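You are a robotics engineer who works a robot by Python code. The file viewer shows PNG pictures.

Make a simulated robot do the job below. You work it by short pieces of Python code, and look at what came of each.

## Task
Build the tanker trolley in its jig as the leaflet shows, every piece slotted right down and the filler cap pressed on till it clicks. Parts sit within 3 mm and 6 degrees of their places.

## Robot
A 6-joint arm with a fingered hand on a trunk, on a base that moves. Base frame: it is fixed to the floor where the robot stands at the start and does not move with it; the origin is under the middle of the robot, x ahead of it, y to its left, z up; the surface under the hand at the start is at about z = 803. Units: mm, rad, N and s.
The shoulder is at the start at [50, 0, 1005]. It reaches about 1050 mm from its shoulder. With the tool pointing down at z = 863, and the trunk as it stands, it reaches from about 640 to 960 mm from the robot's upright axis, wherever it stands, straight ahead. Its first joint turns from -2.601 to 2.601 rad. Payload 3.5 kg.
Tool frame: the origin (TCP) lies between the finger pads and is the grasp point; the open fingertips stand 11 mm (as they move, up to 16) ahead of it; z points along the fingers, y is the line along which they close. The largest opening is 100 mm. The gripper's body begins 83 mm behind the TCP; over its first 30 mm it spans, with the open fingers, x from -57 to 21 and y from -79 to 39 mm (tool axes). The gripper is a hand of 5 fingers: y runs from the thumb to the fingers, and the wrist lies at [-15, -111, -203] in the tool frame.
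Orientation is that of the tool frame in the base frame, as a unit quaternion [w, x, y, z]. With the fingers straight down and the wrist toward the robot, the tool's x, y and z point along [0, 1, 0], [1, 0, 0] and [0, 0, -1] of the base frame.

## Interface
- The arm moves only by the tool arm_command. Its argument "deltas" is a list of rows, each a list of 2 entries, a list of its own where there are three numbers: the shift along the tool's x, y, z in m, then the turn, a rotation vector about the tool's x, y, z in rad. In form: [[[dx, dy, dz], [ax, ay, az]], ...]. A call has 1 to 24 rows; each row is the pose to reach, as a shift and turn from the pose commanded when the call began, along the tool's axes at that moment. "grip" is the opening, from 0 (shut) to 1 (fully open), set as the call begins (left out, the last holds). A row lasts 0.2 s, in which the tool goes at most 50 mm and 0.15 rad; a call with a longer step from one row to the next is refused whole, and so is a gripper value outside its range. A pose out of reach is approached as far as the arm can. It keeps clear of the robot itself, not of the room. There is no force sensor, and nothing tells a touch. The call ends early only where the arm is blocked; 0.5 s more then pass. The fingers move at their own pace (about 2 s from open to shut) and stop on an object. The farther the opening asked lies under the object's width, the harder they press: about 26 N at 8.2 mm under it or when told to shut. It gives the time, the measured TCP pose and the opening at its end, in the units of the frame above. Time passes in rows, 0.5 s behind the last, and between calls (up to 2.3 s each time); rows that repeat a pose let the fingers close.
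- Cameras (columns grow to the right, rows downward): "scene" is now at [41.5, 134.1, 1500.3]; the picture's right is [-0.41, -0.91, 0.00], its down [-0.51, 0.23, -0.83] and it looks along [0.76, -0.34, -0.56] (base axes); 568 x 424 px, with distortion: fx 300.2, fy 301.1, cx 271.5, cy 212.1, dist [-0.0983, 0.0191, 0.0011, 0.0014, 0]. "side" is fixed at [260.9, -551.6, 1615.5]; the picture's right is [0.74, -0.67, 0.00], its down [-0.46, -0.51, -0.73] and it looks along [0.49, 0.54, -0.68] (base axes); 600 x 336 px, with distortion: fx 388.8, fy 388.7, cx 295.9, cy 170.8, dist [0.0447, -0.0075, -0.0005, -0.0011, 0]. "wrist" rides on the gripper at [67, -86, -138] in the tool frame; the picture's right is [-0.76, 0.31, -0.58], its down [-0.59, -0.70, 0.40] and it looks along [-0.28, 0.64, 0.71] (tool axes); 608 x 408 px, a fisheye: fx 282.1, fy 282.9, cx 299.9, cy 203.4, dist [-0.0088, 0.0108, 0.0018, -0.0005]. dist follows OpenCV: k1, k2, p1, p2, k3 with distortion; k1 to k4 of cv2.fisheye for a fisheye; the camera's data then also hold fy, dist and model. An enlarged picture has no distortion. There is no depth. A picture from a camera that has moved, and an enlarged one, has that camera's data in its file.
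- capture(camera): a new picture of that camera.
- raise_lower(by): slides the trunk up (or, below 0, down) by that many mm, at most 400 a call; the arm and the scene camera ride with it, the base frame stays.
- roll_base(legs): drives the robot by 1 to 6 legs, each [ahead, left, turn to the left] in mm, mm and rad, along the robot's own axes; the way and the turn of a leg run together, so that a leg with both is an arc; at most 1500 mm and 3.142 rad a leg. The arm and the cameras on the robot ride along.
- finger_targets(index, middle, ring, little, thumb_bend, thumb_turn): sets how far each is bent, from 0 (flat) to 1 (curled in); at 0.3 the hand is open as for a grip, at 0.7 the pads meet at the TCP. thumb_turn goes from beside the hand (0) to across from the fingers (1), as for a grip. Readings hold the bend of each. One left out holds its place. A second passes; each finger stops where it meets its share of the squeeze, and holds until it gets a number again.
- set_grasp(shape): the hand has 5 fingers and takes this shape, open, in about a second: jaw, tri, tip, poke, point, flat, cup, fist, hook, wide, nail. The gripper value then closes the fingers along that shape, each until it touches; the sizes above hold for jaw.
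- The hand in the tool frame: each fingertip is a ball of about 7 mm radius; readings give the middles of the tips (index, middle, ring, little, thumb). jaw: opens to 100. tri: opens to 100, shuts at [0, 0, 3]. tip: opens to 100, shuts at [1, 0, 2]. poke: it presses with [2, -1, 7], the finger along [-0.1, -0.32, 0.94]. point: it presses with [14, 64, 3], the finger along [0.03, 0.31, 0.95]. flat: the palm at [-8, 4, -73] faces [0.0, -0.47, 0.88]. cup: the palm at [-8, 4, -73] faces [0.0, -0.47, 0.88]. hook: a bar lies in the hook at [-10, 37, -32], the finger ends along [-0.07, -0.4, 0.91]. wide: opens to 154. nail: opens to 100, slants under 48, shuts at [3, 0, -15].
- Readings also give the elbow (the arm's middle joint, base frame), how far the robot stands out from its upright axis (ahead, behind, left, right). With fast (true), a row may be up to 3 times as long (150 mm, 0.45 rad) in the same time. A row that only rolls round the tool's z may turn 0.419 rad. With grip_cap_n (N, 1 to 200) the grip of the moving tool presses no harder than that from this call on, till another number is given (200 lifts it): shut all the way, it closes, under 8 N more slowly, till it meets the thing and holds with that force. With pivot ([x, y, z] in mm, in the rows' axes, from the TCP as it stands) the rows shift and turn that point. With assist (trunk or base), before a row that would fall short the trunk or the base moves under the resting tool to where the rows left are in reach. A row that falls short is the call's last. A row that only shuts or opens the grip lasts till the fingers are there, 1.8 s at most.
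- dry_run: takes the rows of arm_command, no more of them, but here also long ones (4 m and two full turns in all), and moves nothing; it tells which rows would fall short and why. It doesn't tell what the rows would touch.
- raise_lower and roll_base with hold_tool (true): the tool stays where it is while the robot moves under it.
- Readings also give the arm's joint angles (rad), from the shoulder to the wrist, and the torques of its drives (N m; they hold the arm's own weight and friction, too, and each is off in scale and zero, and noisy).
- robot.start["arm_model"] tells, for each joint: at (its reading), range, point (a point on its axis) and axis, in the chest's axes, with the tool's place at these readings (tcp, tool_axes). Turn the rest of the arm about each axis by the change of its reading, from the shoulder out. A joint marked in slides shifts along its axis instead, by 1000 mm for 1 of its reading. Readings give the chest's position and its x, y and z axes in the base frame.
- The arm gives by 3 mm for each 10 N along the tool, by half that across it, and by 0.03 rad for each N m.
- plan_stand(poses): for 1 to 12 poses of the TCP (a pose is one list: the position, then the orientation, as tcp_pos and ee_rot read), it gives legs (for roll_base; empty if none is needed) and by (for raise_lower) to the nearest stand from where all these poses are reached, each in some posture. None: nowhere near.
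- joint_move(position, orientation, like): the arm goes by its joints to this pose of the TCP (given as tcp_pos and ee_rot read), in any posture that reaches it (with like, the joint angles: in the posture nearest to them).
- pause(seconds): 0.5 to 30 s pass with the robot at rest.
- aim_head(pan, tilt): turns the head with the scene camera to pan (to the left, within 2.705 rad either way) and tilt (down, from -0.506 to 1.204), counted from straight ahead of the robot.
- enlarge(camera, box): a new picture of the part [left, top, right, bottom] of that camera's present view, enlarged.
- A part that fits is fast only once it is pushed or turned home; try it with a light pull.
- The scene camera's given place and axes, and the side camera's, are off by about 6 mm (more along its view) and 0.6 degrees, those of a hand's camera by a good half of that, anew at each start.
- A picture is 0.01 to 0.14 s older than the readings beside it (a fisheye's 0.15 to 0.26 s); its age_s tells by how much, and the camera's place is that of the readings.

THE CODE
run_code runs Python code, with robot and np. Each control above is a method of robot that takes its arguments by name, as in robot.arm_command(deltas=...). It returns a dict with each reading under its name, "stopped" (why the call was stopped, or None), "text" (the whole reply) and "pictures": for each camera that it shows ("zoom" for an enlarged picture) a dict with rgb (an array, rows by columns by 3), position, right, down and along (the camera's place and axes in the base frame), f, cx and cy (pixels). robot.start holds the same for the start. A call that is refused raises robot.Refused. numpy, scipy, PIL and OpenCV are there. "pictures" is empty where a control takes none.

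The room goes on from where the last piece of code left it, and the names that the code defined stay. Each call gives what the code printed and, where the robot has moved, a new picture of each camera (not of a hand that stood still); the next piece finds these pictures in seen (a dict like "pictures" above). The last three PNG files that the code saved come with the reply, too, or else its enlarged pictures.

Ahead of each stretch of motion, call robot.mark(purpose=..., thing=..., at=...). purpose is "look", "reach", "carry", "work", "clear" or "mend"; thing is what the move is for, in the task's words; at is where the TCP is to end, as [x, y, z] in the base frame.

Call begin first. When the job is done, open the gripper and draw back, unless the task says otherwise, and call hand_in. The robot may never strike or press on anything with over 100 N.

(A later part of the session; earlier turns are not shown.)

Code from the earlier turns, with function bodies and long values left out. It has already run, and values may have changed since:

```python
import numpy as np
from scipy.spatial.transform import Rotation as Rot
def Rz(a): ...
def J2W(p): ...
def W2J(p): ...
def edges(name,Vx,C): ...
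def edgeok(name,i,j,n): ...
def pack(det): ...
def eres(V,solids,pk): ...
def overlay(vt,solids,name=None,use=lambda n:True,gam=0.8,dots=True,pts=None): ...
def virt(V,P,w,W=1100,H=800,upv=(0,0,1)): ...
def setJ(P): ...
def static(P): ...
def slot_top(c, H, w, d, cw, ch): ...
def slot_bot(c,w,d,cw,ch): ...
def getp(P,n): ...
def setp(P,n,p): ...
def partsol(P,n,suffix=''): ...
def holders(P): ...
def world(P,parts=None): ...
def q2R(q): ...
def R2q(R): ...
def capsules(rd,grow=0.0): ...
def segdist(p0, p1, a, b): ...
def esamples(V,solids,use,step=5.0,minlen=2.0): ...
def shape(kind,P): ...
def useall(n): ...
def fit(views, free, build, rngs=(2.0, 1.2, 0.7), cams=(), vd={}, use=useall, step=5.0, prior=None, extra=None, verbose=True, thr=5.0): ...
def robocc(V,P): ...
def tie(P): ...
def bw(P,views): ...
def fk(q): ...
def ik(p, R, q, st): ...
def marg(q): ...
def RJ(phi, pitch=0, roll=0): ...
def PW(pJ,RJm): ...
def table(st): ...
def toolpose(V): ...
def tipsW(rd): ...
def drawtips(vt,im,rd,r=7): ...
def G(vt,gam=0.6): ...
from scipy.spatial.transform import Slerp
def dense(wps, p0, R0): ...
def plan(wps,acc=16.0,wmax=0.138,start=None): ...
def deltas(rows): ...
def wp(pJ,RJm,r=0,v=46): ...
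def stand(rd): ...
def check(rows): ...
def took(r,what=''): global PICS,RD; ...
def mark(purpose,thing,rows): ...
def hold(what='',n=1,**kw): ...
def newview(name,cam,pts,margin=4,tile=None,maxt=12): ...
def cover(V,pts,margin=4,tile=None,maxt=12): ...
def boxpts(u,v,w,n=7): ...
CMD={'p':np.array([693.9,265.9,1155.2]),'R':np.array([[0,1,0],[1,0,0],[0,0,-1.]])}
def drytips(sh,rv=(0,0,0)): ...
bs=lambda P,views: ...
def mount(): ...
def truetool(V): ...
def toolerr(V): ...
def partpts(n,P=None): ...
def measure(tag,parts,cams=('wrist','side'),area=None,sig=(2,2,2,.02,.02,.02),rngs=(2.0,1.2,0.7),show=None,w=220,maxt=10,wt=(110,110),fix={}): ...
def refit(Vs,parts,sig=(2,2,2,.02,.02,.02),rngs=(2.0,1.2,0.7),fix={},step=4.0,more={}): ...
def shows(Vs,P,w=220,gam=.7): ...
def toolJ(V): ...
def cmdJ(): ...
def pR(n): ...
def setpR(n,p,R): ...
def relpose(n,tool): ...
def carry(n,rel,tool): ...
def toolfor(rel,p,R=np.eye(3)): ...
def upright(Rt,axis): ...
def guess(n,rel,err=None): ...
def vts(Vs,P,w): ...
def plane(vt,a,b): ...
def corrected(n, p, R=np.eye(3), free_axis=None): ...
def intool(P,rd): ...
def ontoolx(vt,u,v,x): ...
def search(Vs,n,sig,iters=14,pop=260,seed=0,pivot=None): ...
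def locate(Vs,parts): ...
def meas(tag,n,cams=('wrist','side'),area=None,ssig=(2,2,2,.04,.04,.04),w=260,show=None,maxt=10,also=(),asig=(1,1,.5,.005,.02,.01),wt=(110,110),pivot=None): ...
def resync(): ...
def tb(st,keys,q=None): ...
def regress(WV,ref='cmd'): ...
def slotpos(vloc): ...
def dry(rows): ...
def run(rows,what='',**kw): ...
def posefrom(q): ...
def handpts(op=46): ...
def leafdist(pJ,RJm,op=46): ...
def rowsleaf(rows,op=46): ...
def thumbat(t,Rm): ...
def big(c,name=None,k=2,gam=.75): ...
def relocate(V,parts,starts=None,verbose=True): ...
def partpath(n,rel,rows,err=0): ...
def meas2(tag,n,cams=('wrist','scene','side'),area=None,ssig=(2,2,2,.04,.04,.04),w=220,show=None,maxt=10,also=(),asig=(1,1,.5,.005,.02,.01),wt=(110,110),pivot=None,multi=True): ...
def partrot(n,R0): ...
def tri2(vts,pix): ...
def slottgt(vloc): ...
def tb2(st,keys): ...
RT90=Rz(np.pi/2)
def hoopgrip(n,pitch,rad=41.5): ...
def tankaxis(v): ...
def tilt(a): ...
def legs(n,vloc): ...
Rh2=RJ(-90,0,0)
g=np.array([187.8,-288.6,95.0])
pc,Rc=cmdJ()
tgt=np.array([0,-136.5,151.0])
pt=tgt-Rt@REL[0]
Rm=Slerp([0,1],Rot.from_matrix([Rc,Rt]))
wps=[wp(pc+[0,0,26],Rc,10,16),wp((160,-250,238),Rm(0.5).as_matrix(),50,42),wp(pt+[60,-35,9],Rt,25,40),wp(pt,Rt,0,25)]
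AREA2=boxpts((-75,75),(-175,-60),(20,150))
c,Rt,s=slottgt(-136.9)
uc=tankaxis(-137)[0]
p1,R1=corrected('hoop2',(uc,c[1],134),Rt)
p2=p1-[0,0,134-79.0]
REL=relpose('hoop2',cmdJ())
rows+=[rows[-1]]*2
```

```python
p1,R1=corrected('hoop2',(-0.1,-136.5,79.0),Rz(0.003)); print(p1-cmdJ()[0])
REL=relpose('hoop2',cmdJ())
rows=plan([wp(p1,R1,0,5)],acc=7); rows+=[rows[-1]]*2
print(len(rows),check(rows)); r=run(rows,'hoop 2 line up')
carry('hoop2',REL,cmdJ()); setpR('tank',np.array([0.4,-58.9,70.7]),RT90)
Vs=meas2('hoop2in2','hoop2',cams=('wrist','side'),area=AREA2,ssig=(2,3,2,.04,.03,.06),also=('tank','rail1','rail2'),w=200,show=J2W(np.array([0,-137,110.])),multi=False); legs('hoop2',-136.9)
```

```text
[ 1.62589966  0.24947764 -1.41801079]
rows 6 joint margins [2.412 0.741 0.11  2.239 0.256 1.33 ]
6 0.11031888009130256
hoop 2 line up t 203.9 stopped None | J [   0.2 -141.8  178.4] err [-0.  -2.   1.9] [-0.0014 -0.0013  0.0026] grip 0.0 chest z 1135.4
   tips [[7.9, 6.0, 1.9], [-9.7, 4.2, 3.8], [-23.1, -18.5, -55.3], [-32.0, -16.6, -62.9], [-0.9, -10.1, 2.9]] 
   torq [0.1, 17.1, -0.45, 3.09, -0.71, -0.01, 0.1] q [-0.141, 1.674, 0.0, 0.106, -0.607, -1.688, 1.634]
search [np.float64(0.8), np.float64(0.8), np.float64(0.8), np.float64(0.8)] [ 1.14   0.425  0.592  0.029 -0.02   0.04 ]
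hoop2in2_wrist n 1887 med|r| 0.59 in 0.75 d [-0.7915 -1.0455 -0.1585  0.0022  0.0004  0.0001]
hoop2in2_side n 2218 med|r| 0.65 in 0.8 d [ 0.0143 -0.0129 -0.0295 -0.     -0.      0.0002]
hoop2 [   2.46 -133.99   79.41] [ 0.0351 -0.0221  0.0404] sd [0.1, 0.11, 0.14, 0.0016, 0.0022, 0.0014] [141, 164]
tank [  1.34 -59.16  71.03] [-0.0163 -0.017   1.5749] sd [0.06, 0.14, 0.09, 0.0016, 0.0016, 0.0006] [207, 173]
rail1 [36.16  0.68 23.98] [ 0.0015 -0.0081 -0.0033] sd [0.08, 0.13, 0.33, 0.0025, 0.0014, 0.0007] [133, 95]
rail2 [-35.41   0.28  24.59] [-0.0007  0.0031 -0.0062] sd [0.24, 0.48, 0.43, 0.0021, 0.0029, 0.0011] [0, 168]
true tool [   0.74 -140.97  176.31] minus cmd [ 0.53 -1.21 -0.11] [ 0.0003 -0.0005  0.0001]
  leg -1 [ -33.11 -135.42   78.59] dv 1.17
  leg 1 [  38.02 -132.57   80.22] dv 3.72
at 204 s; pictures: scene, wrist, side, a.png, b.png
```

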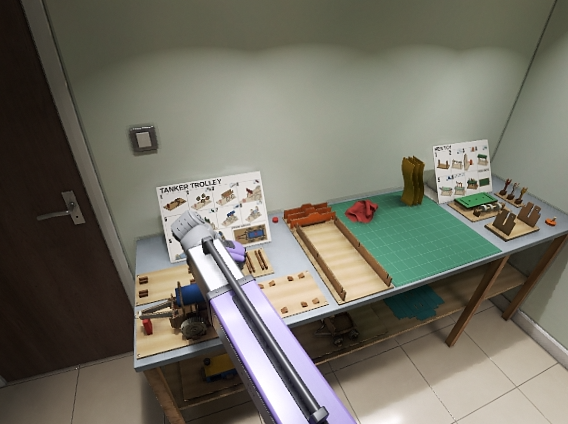

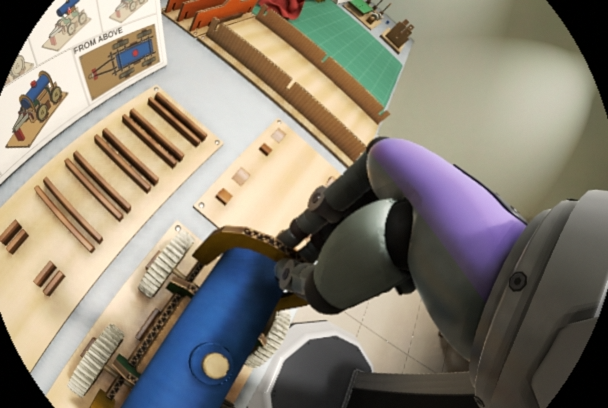

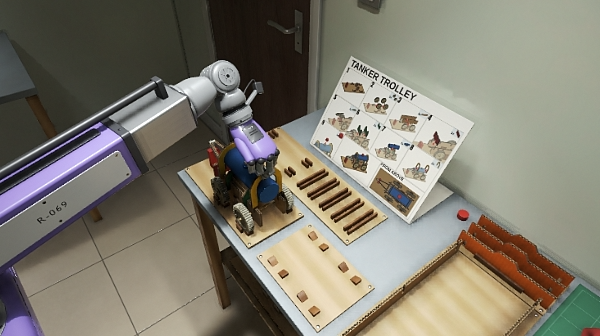

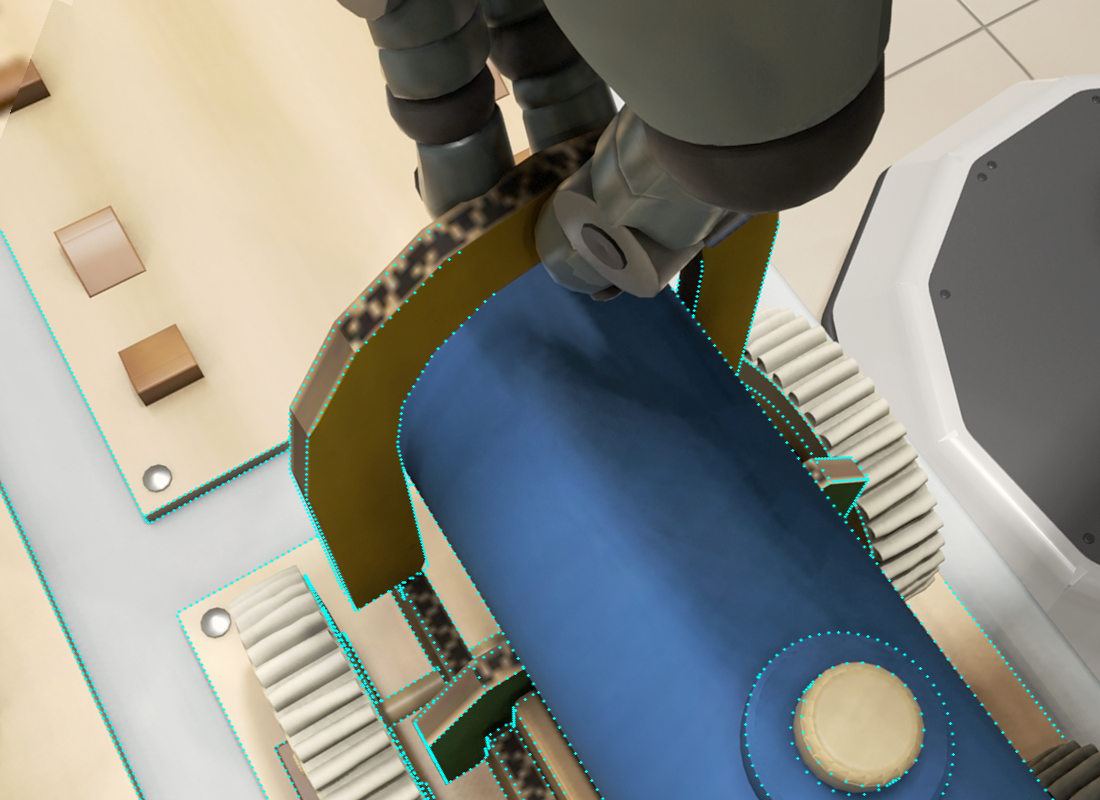

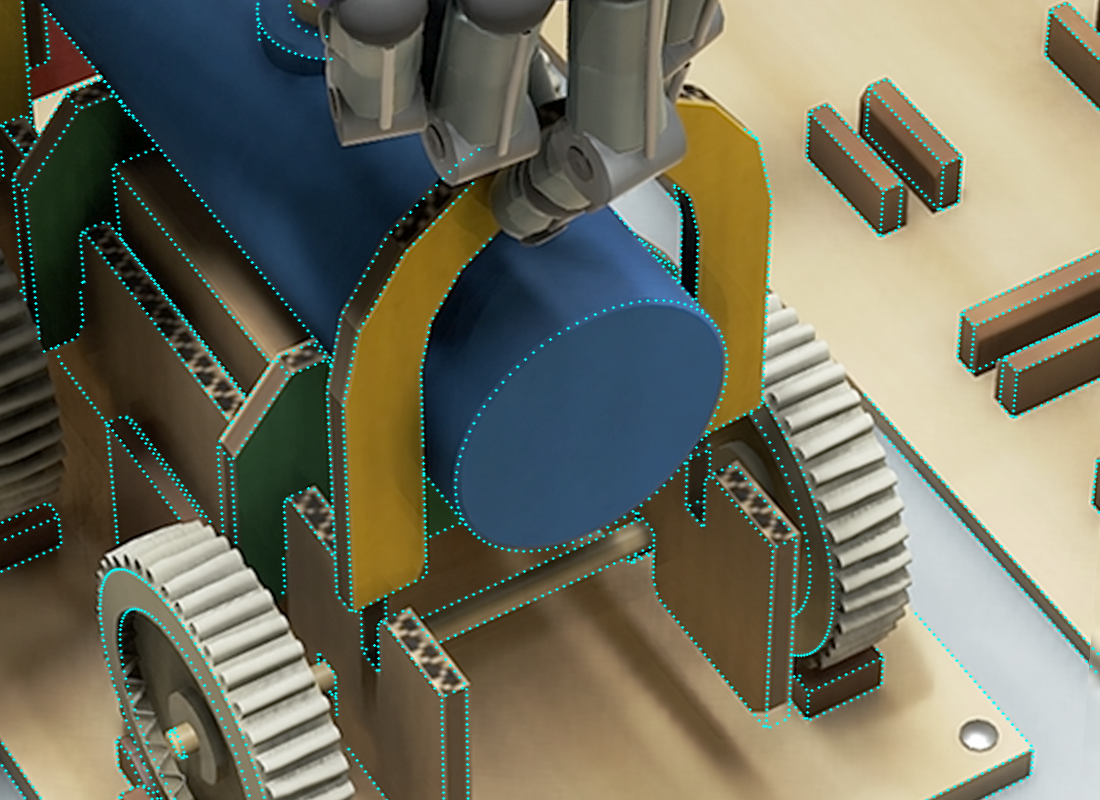

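```python
p1,R1=corrected('hoop2',(0.0,-136.5,78.6),Rz(0.003)); print(p1-cmdJ()[0])
REL=relpose('hoop2',cmdJ())
rows=plan([wp(p1,R1,0,5)],acc=7); rows+=[rows[-1]]*2
print(len(rows),check(rows)); r=run(rows,'hoop 2 line up 2')
carry('hoop2',REL,cmdJ()); setpR('tank',np.array([0.6,-58.9,70.7]),RT90)
Vs=meas2('hoop2in3','hoop2',cams=('wrist','side'),area=AREA2,ssig=(2,3,2,.04,.03,.06),also=('tank','rail1','rail2'),w=200,show=J2W(np.array([0,-137,110.])),multi=False); legs('hoop2',-136.9)
```

```text
[-0.46162302  0.95189524 -0.63553163]
rows 6 joint margins [2.405 0.741 0.112 2.224 0.272 1.333]
6 0.1116040137043683
hoop 2 line up 2 t 205.2 stopped None | J [  -0.5 -139.1  175.8] err [-0.3 -0.3 -0. ] [-0.0015 -0.0036 -0.0021] grip 0.0 chest z 1135.5
   tips [[7.9, 6.0, 1.9], [-9.7, 4.2, 3.8], [-23.1, -18.5, -55.3], [-32.0, -16.6, -62.9], [-0.9, -10.1, 2.9]] 
   torq [0.63, 17.09, -0.66, 2.55, -0.68, 0.0, 0.03] q [-0.155, 1.665, 0.0, 0.117, -0.641, -1.733, 1.663]
search [np.float64(0.811), np.float64(0.811), np.float64(0.811), np.float64(0.811)] [ 0.408  0.674 -0.326 -0.007 -0.011  0.001]
hoop2in3_wrist n 1521 med|r| 0.46 in 0.79 d [-2.4131 -0.9466  2.3054  0.0012  0.0013 -0.0005]
hoop2in3_side n 2193 med|r| 0.62 in 0.81 d [ 0.0278 -0.0158 -0.0181 -0.     -0.      0.0002]
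hoop2 [   1.11 -136.26   78.13] [-0.0048 -0.0122  0.0041] sd [0.1, 0.13, 0.13, 0.0018, 0.0021, 0.0014] [140, 168]
tank [  1.21 -59.06  71.06] [-0.0158 -0.019   1.5722] sd [0.06, 0.14, 0.1, 0.0016, 0.0016, 0.0007] [206, 166]
rail1 [36.18  0.58 24.06] [ 0.0018 -0.0118 -0.0017] sd [0.08, 0.13, 0.32, 0.0024, 0.0014, 0.0006] [148, 92]
rail2 [-36.09   0.2   24.62] [-0.0007  0.0122  0.0002] sd [0.23, 0.48, 0.44, 0.0021, 0.0027, 0.0011] [0, 152]
true tool [   0.22 -139.49  174.91] minus cmd [ 0.48 -0.68 -0.87] [-0.0007 -0.003  -0.0013]
  leg -1 [ -34.49 -136.41   77.69] dv 0.25
  leg 1 [  36.7  -136.12   78.56] dv 0.28
at 205 s; pictures: scene, wrist, side, a.png, b.png
```

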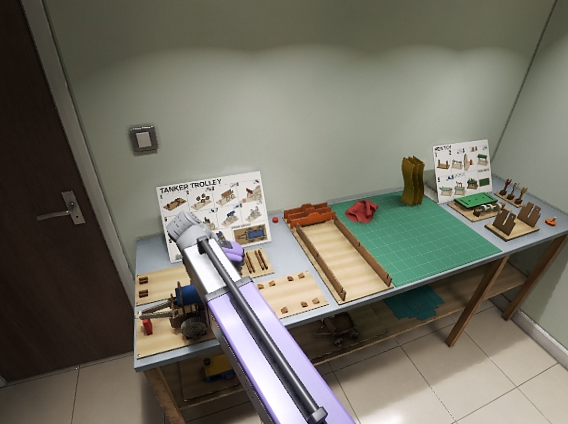

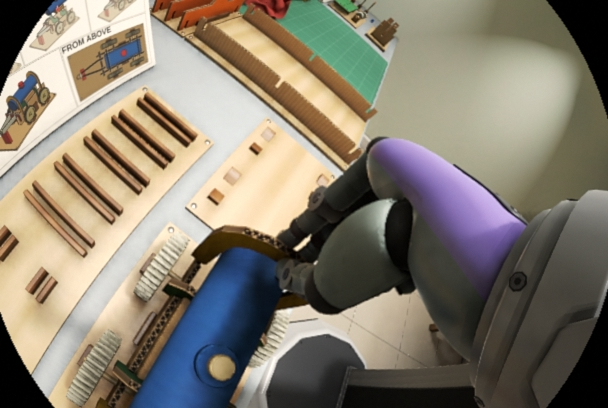

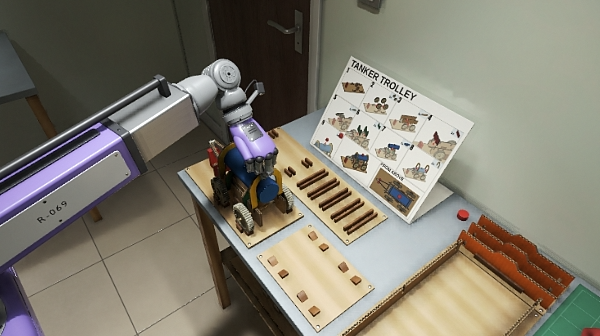

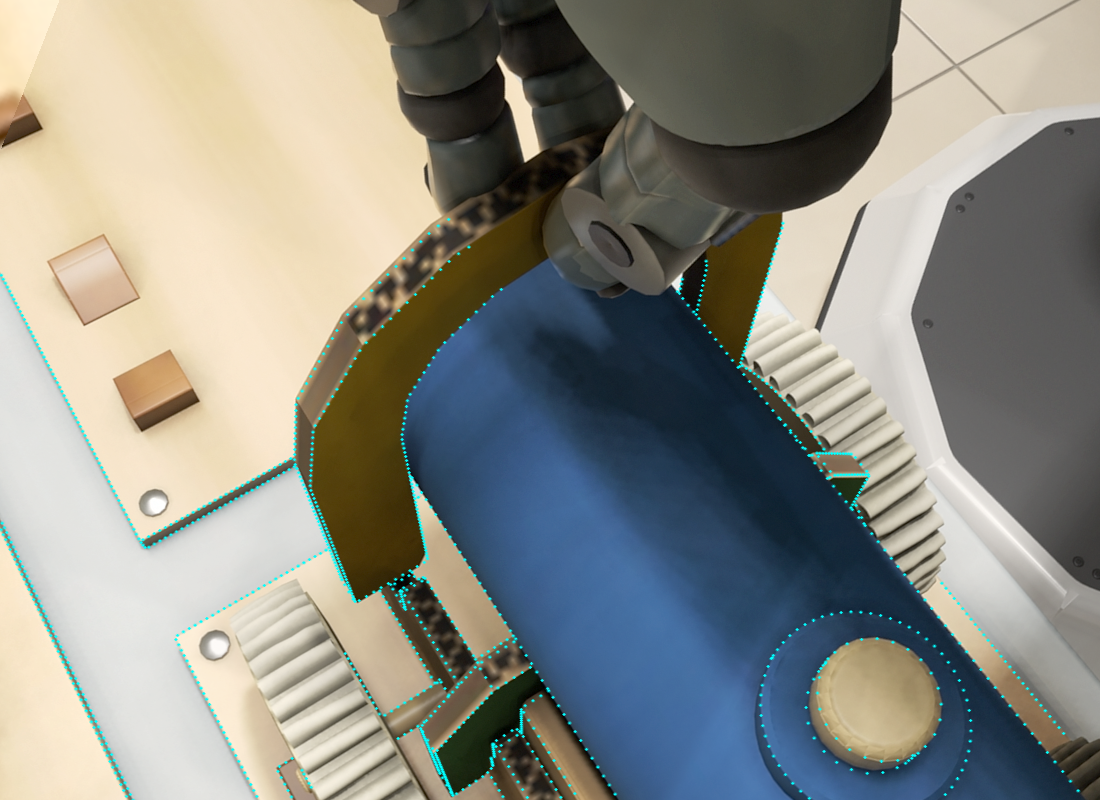

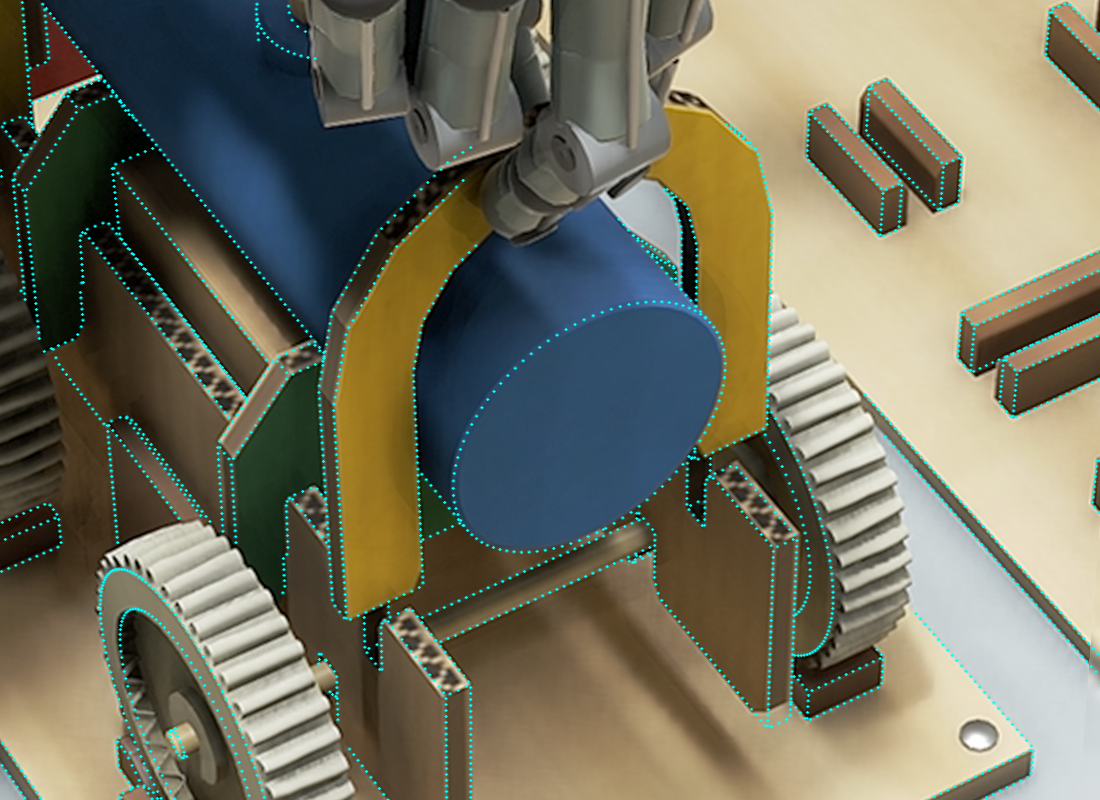

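```python
pc,Rc=cmdJ(); REL=relpose('hoop2',cmdJ())
rows=[(J2W(pc+[-0.2,-0.2,-dz]),CMD['R'].copy()) for dz in (3,5.2,5.2,5.2)]
r=run(rows,'hoop 2 dip')
carry('hoop2',REL,cmdJ())
Vs=meas2('hoop2dip','hoop2',cams=('wrist','side'),area=AREA2,ssig=(2,3,2,.04,.03,.06),also=('tank','rail1','rail2'),w=200,show=J2W(np.array([0,-137,105.])),multi=False); legs('hoop2',-136.9)
```

```text
hoop 2 dip t 206.1 stopped None | J [  -1.4 -139.3  170.7] err [-0.9 -0.3  0.1] [-0.0015 -0.0036 -0.0021] grip 0.0 chest z 1135.5
   tips [[7.9, 6.0, 1.9], [-9.7, 4.2, 3.8], [-23.1, -18.5, -55.3], [-32.0, -16.6, -62.9], [-0.9, -10.1, 2.9]] 
   torq [0.42, 17.22, -0.54, 2.8, -0.65, -0.06, 0.04] q [-0.155, 1.656, 0.0, 0.115, -0.639, -1.726, 1.67]
search [np.float64(0.809), np.float64(0.809), np.float64(0.809), np.float64(0.809)] [-0.157  0.216  0.319 -0.    -0.001  0.003]
hoop2dip_wrist n 1532 med|r| 0.46 in 0.81 d [-1.2457 -2.2118  1.2278 -0.0003  0.0018  0.001 ]
hoop2dip_side n 2149 med|r| 0.62 in 0.81 d [ 0.0178 -0.0119 -0.0141 -0.     -0.      0.0002]
hoop2 [   0.85 -136.23   73.13] [-0.0036 -0.013   0.0056] sd [0.1, 0.12, 0.13, 0.0017, 0.0021, 0.0014] [137, 163]
tank [  1.28 -59.29  70.99] [-0.019  -0.0172  1.5719] sd [0.06, 0.14, 0.1, 0.0016, 0.0016, 0.0007] [198, 149]
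rail1 [36.22  0.62 24.08] [ 0.0021 -0.0122 -0.002 ] sd [0.08, 0.12, 0.31, 0.0024, 0.0014, 0.0006] [142, 88]
rail2 [-36.25   0.06  24.68] [-0.0014  0.0123  0.0009] sd [0.24, 0.48, 0.44, 0.0021, 0.0028, 0.001] [0, 147]
true tool [  -0.12 -139.53  169.96] minus cmd [ 0.33 -0.52 -0.62] [-0.0014 -0.0023 -0.0009]
  leg -1 [ -34.75 -136.43   72.67] dv 0.35
  leg 1 [  36.44 -136.03   73.59] dv 0.35
at 206 s; pictures: scene, wrist, side, a.png, b.png
```

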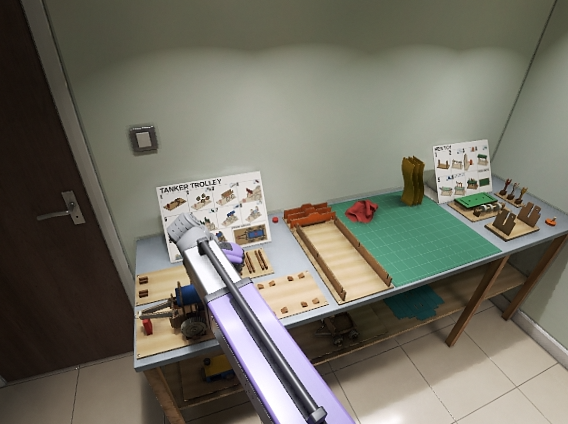

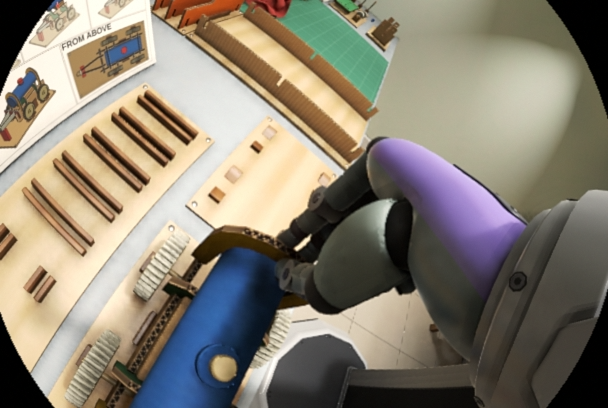

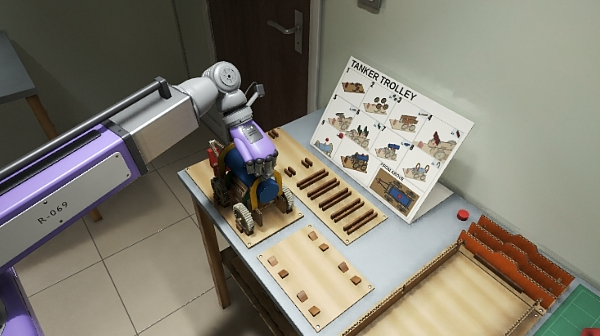

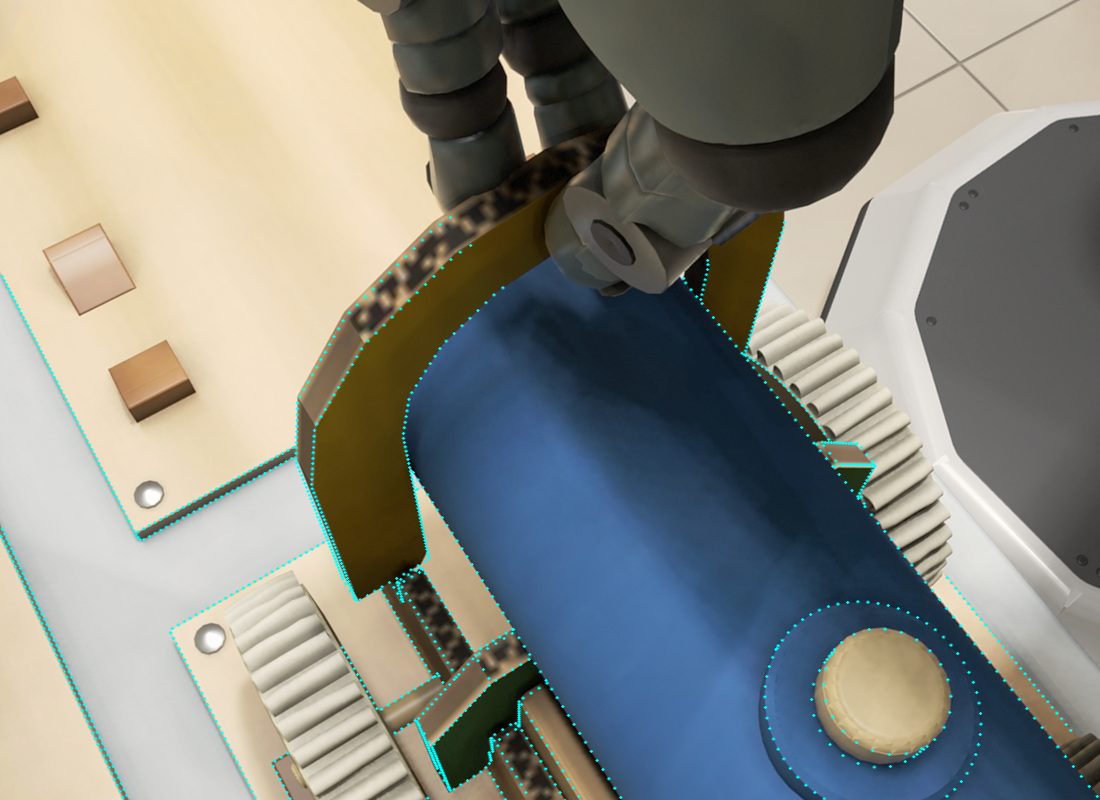

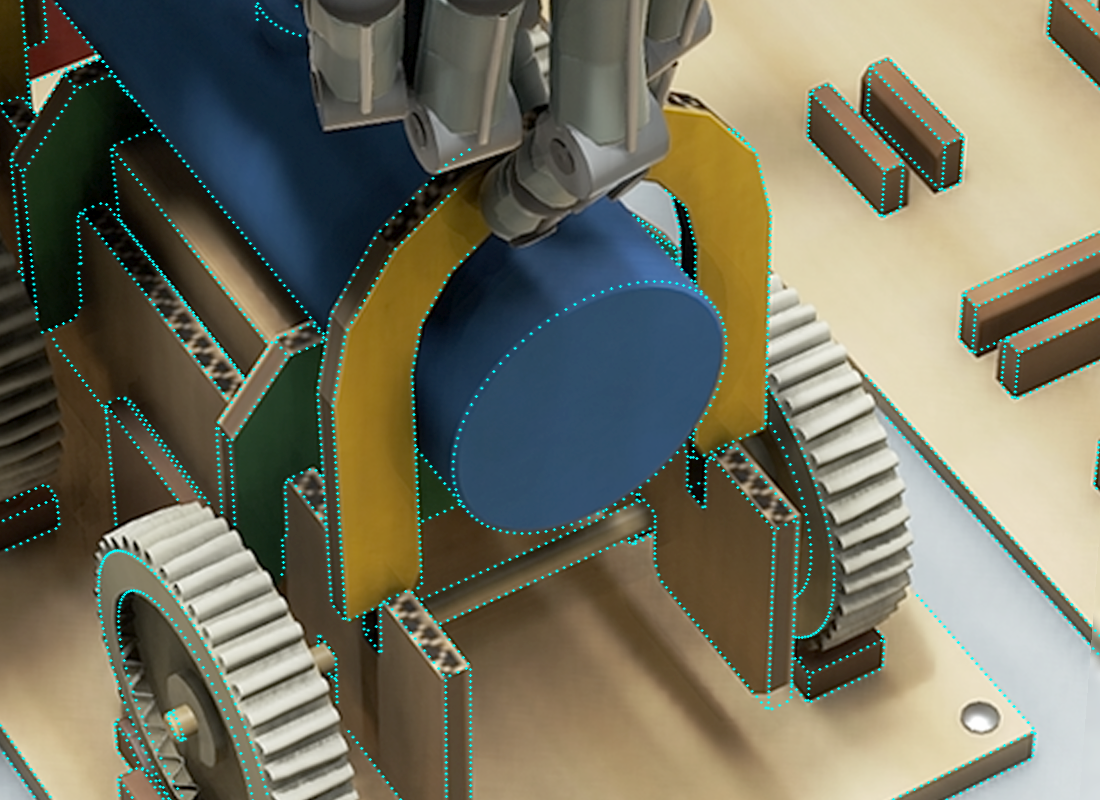

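```python
p1,R1=corrected('hoop2',(0.2,-136.5,58.9),Rot.from_rotvec([0,-0.004,0.003]).as_matrix()); REL=relpose('hoop2',cmdJ())
rows=plan([wp(p1,R1,0,4)],acc=4); rows+=[rows[-1]]*2
print([W2J(p).round(1).tolist() for p,R in rows]); r=run(rows,'hoop 2 seat')
carry('hoop2',REL,cmdJ())
Vs=meas2('hoop2seat','hoop2',cams=('wrist','side'),area=AREA2,ssig=(2,2,2,.03,.03,.03),also=('tank','rail1','rail2'),w=200,show=J2W(np.array([0,-137,100.])),multi=False); legs('hoop2',-136.9)
```

```text
[[-0.4, -139.1, 168.9], [-0.4, -139.2, 165.3], [-0.3, -139.4, 161.6], [-0.3, -139.6, 158.0], [-0.2, -139.6, 156.3], [-0.2, -139.6, 156.3], [-0.2, -139.6, 156.3]]
hoop 2 seat t 207.6 stopped None | J [  -1.2 -139.3  155.6] err [-1.   0.4 -0.8] [-0.0056 -0.0047  0.0005] grip 0.0 chest z 1135.4
   tips [[7.9, 6.0, 1.9], [-9.7, 4.2, 3.8], [-23.1, -18.5, -55.3], [-32.0, -16.6, -62.9], [-0.9, -10.1, 2.9]] 
   torq [-0.08, 16.49, -0.53, 1.8, -0.68, -0.07, 0.09] q [-0.152, 1.634, 0.0, 0.117, -0.634, -1.712, 1.677]
search [np.float64(0.788), np.float64(0.788), np.float64(0.788), np.float64(0.788)] [ 0.105  0.025  0.835  0.005 -0.005 -0.   ]
hoop2seat_wrist n 1402 med|r| 0.47 in 0.81 d [ 0.6885 -1.5294  0.5228  0.      0.0006 -0.0002]
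hoop2seat_side n 2107 med|r| 0.6 in 0.82 d [ 0.0581 -0.0199 -0.019  -0.      0.      0.0002]
hoop2 [   0.3  -136.52   59.77] [ 0.0027 -0.0062  0.007 ] sd [0.11, 0.18, 0.16, 0.0024, 0.0023, 0.0017] [121, 148]
tank [  1.26 -59.15  71.08] [-0.0204 -0.0163  1.5713] sd [0.07, 0.14, 0.1, 0.0017, 0.0017, 0.0007] [188, 142]
rail1 [36.36  0.72 24.02] [ 0.0015 -0.0147 -0.0026] sd [0.1, 0.14, 0.33, 0.0025, 0.0016, 0.0008] [127, 83]
rail2 [-36.31  -0.06  24.73] [-0.0017  0.0135  0.0008] sd [0.24, 0.48, 0.44, 0.0021, 0.0028, 0.001] [0, 143]
true tool [   0.38 -140.29  156.32] minus cmd [ 0.61 -0.66 -0.02] [-0.0038 -0.0035  0.0017]
  leg -1 [ -35.3  -136.77   59.54] dv 0.12
  leg 1 [  35.9  -136.27   59.99] dv -0.03
at 208 s; pictures: scene, wrist, side, a.png, b.png
```

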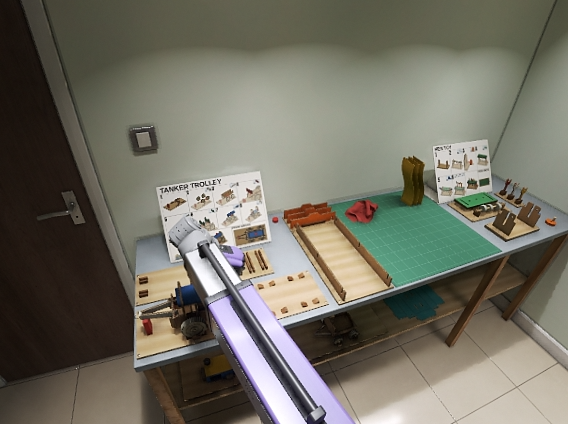

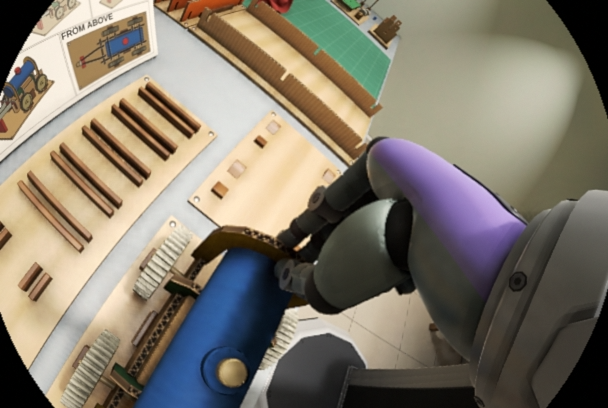

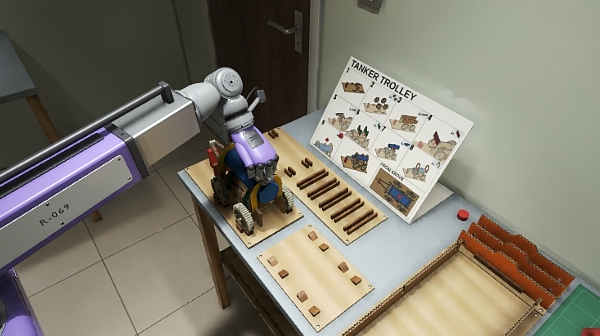

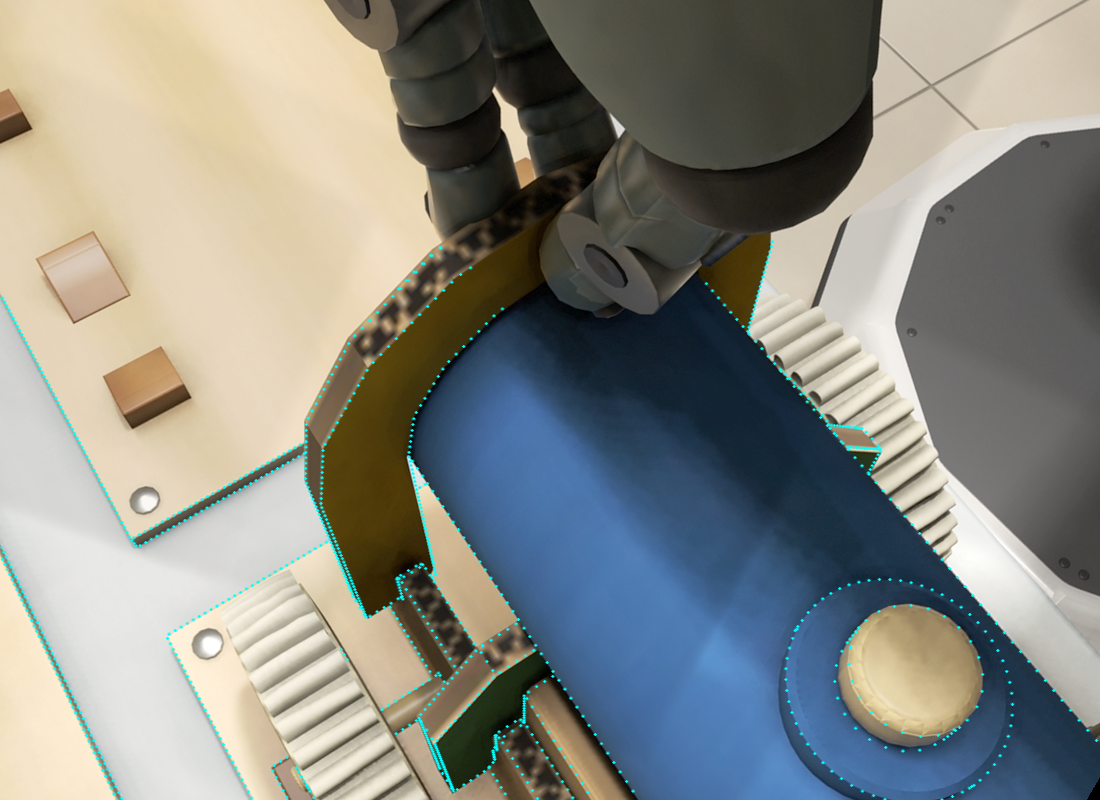

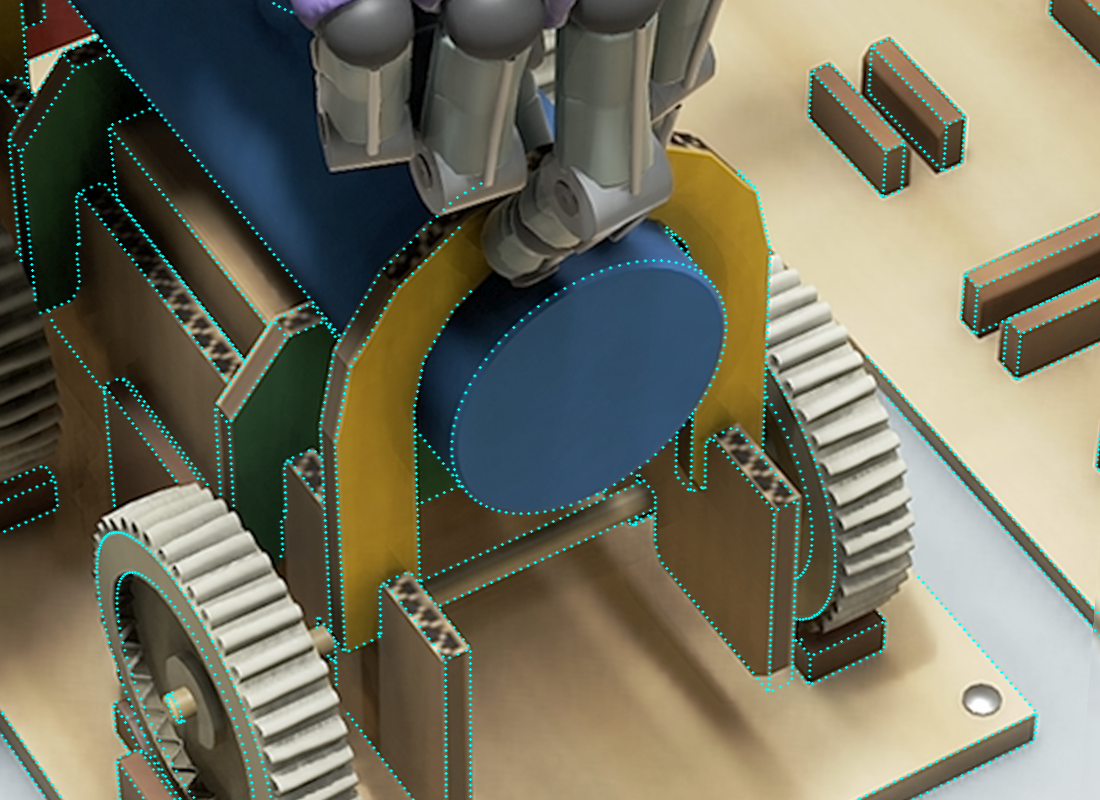

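```python
pc,Rc=cmdJ()
r=run([(J2W(pc+[0,0,-0.9]),CMD['R'].copy())],'hoop 2 last mm')
mark('clear','yellow hoop',J2W(cmdJ()[0]+[0,0,35]))
r=hold('release',1,grip=0.24)
setpR('hoop2',np.array([0.3,-136.5,58.7]),np.eye(3))
Vs=meas2('hoop2rel','hoop2',cams=('wrist','side'),area=AREA2,ssig=(1,1,1,.04,.02,.02),also=('tank','rail1','rail2'),w=200,show=J2W(np.array([0,-137,105.])),multi=False); legs('hoop2',-136.9)
```

```text
hoop 2 last mm t 208.1 stopped None | J [   0.2 -138.4  156.1] err [0.5 1.3 0.6] [-0.0056 -0.0047  0.0005] grip 0.0 chest z 1135.5
   tips [[7.9, 6.0, 1.9], [-5.1, 4.2, 4.0], [-23.1, -18.5, -55.3], [-32.0, -16.6, -62.9], [0.6, -10.5, 3.1]] 
   torq [0.57, 16.82, -0.41, 2.31, -0.57, -0.1, 0.02] q [-0.152, 1.632, 0.0, 0.117, -0.634, -1.712, 1.677]
release t 209.9 stopped None | J [   0.1 -138.3  155.6] err [0.4 1.4 0.1] [-0.0056 -0.0047  0.0005] grip 22.7 chest z 1135.4
   tips [[7.6, 18.5, 3.5], [-9.5, 19.9, 3.8], [-22.8, -17.4, -41.4], [-32.9, -15.3, -49.1], [-0.1, -19.8, 3.5]] 
   torq [0.3, 17.03, -0.59, 2.02, -0.64, -0.07, 0.07] q [-0.154, 1.632, 0.0, 0.117, -0.634, -1.712, 1.677]
search [np.float64(0.752), np.float64(0.752), np.float64(0.752), np.float64(0.751)] [ 0.837  0.552  0.066 -0.001 -0.009  0.005]
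hoop2rel_wrist n 1432 med|r| 0.46 in 0.83 d [-0.4172 -2.4017  0.9693 -0.0014 -0.0004  0.0009]
hoop2rel_side n 2083 med|r| 0.59 in 0.82 d [ 0.0406 -0.0197 -0.0221 -0.      0.      0.0002]
hoop2 [   1.46 -136.51   58.91] [-0.0045 -0.0042  0.0062] sd [0.11, 0.16, 0.16, 0.0021, 0.0024, 0.002] [114, 147]
tank [  1.31 -59.19  70.98] [-0.0207 -0.0187  1.5731] sd [0.07, 0.15, 0.11, 0.0017, 0.0018, 0.0008] [186, 123]
rail1 [36.34  0.65 23.99] [ 0.001  -0.0138 -0.0026] sd [0.09, 0.14, 0.33, 0.0025, 0.0015, 0.0007] [125, 83]
rail2 [-36.34  -0.18  24.8 ] [-0.0019  0.0129  0.0003] sd [0.24, 0.48, 0.44, 0.0021, 0.0028, 0.001] [0, 146]
true tool [  -0.13 -139.91  154.82] minus cmd [ 0.1  -0.28 -0.63] [-0.0032 -0.0028  0.0015]
  leg -1 [ -34.14 -136.73   58.76] dv 0.26
  leg 1 [  37.06 -136.29   59.06] dv 0.01
at 210 s; pictures: scene, wrist, side, a.png, b.png
```

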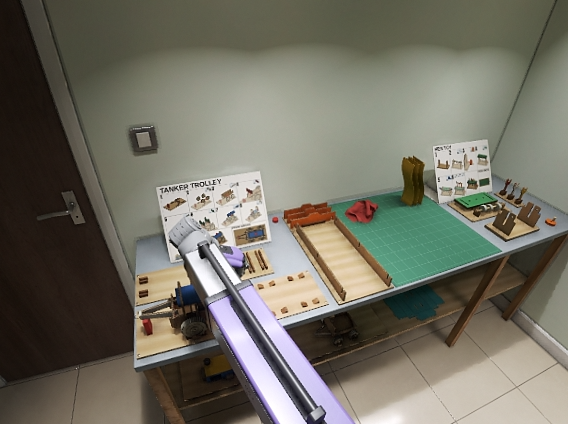

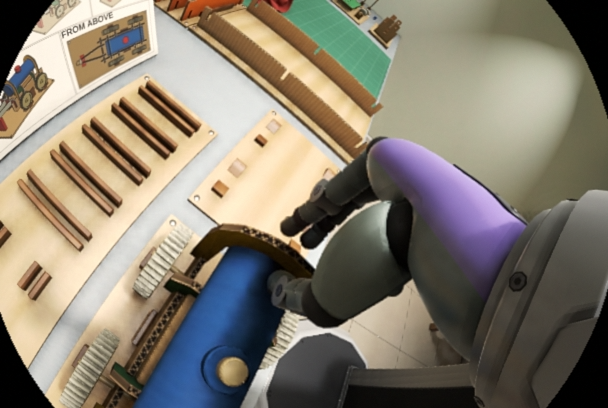

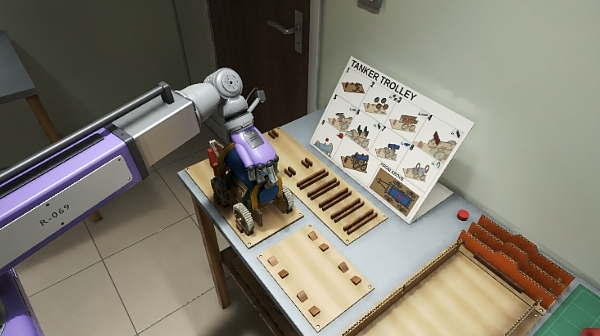

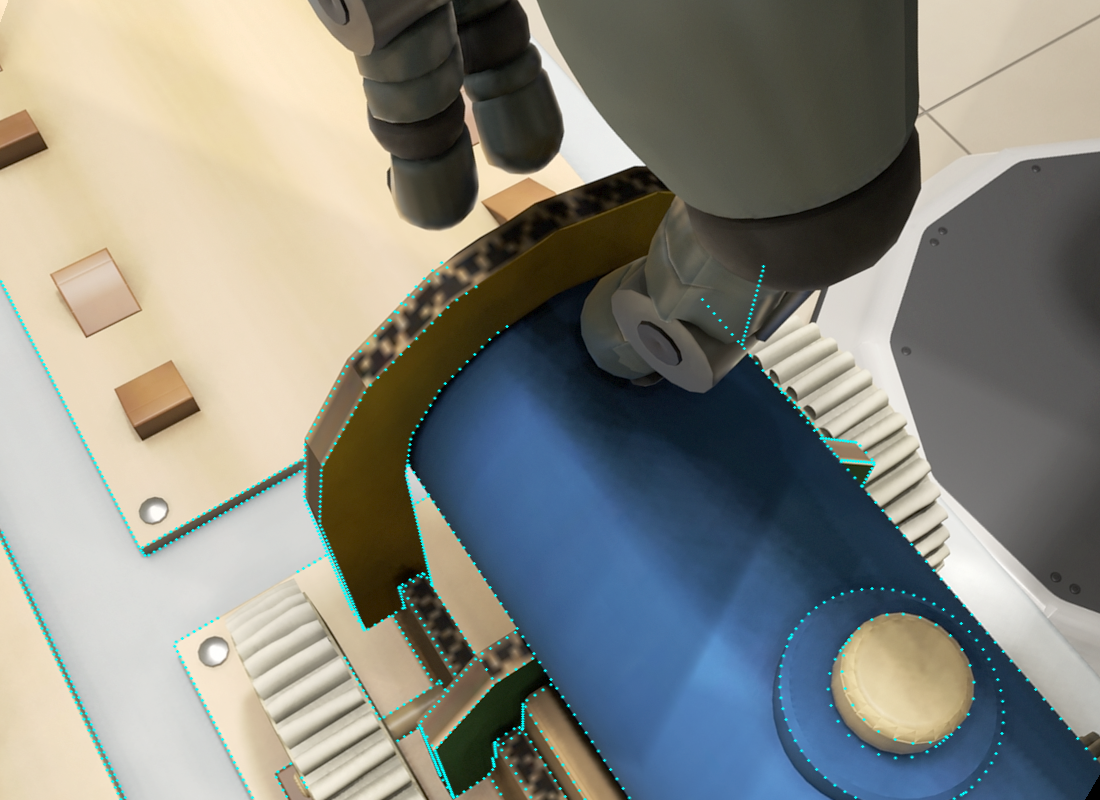

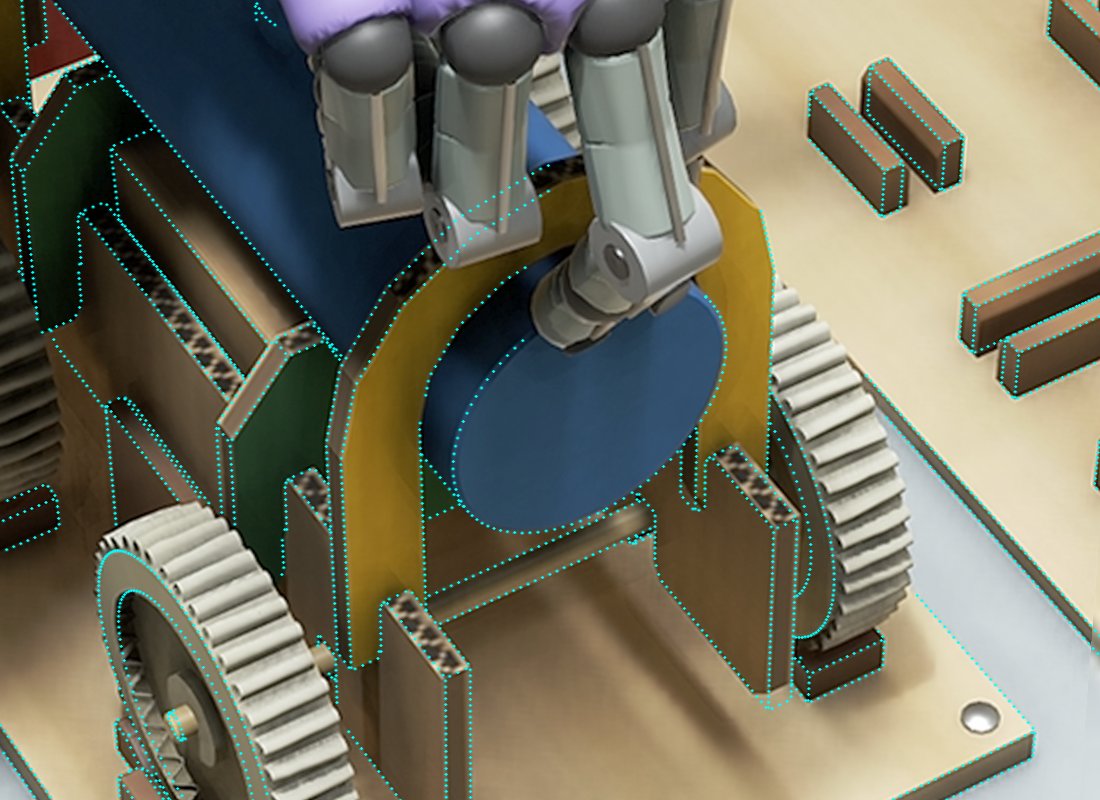

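```python
CA=boxpts((330,540),(-620,-340),(-8,70))
Vc=meas2('cap0','cap',cams=('scene','side'),area=CA,ssig=None,w=260,show=J2W(np.array([430,-460,20.])))
CTR=J2W(np.array([430,-460,20.])); vts_=[virt(V,CTR,260) for V in Vc]
```

```text
cap0_scene n 317 med|r| 0.08 in 1.0 d [ 0.0679  0.313  -0.0748  0.0006 -0.0001  0.0001]
cap0_side n 214 med|r| 0.14 in 1.0 d [ 0.0079  0.0023 -0.0004 -0.     -0.     -0.    ]
cap [ 423.87 -431.92   -8.78] [-0.002   0.0049  0.    ] sd [0.31, 0.15, 0.29, 0.0112, 0.0104, 0.0] [58, 58]
at 210 s; pictures: a.png, b.png
```

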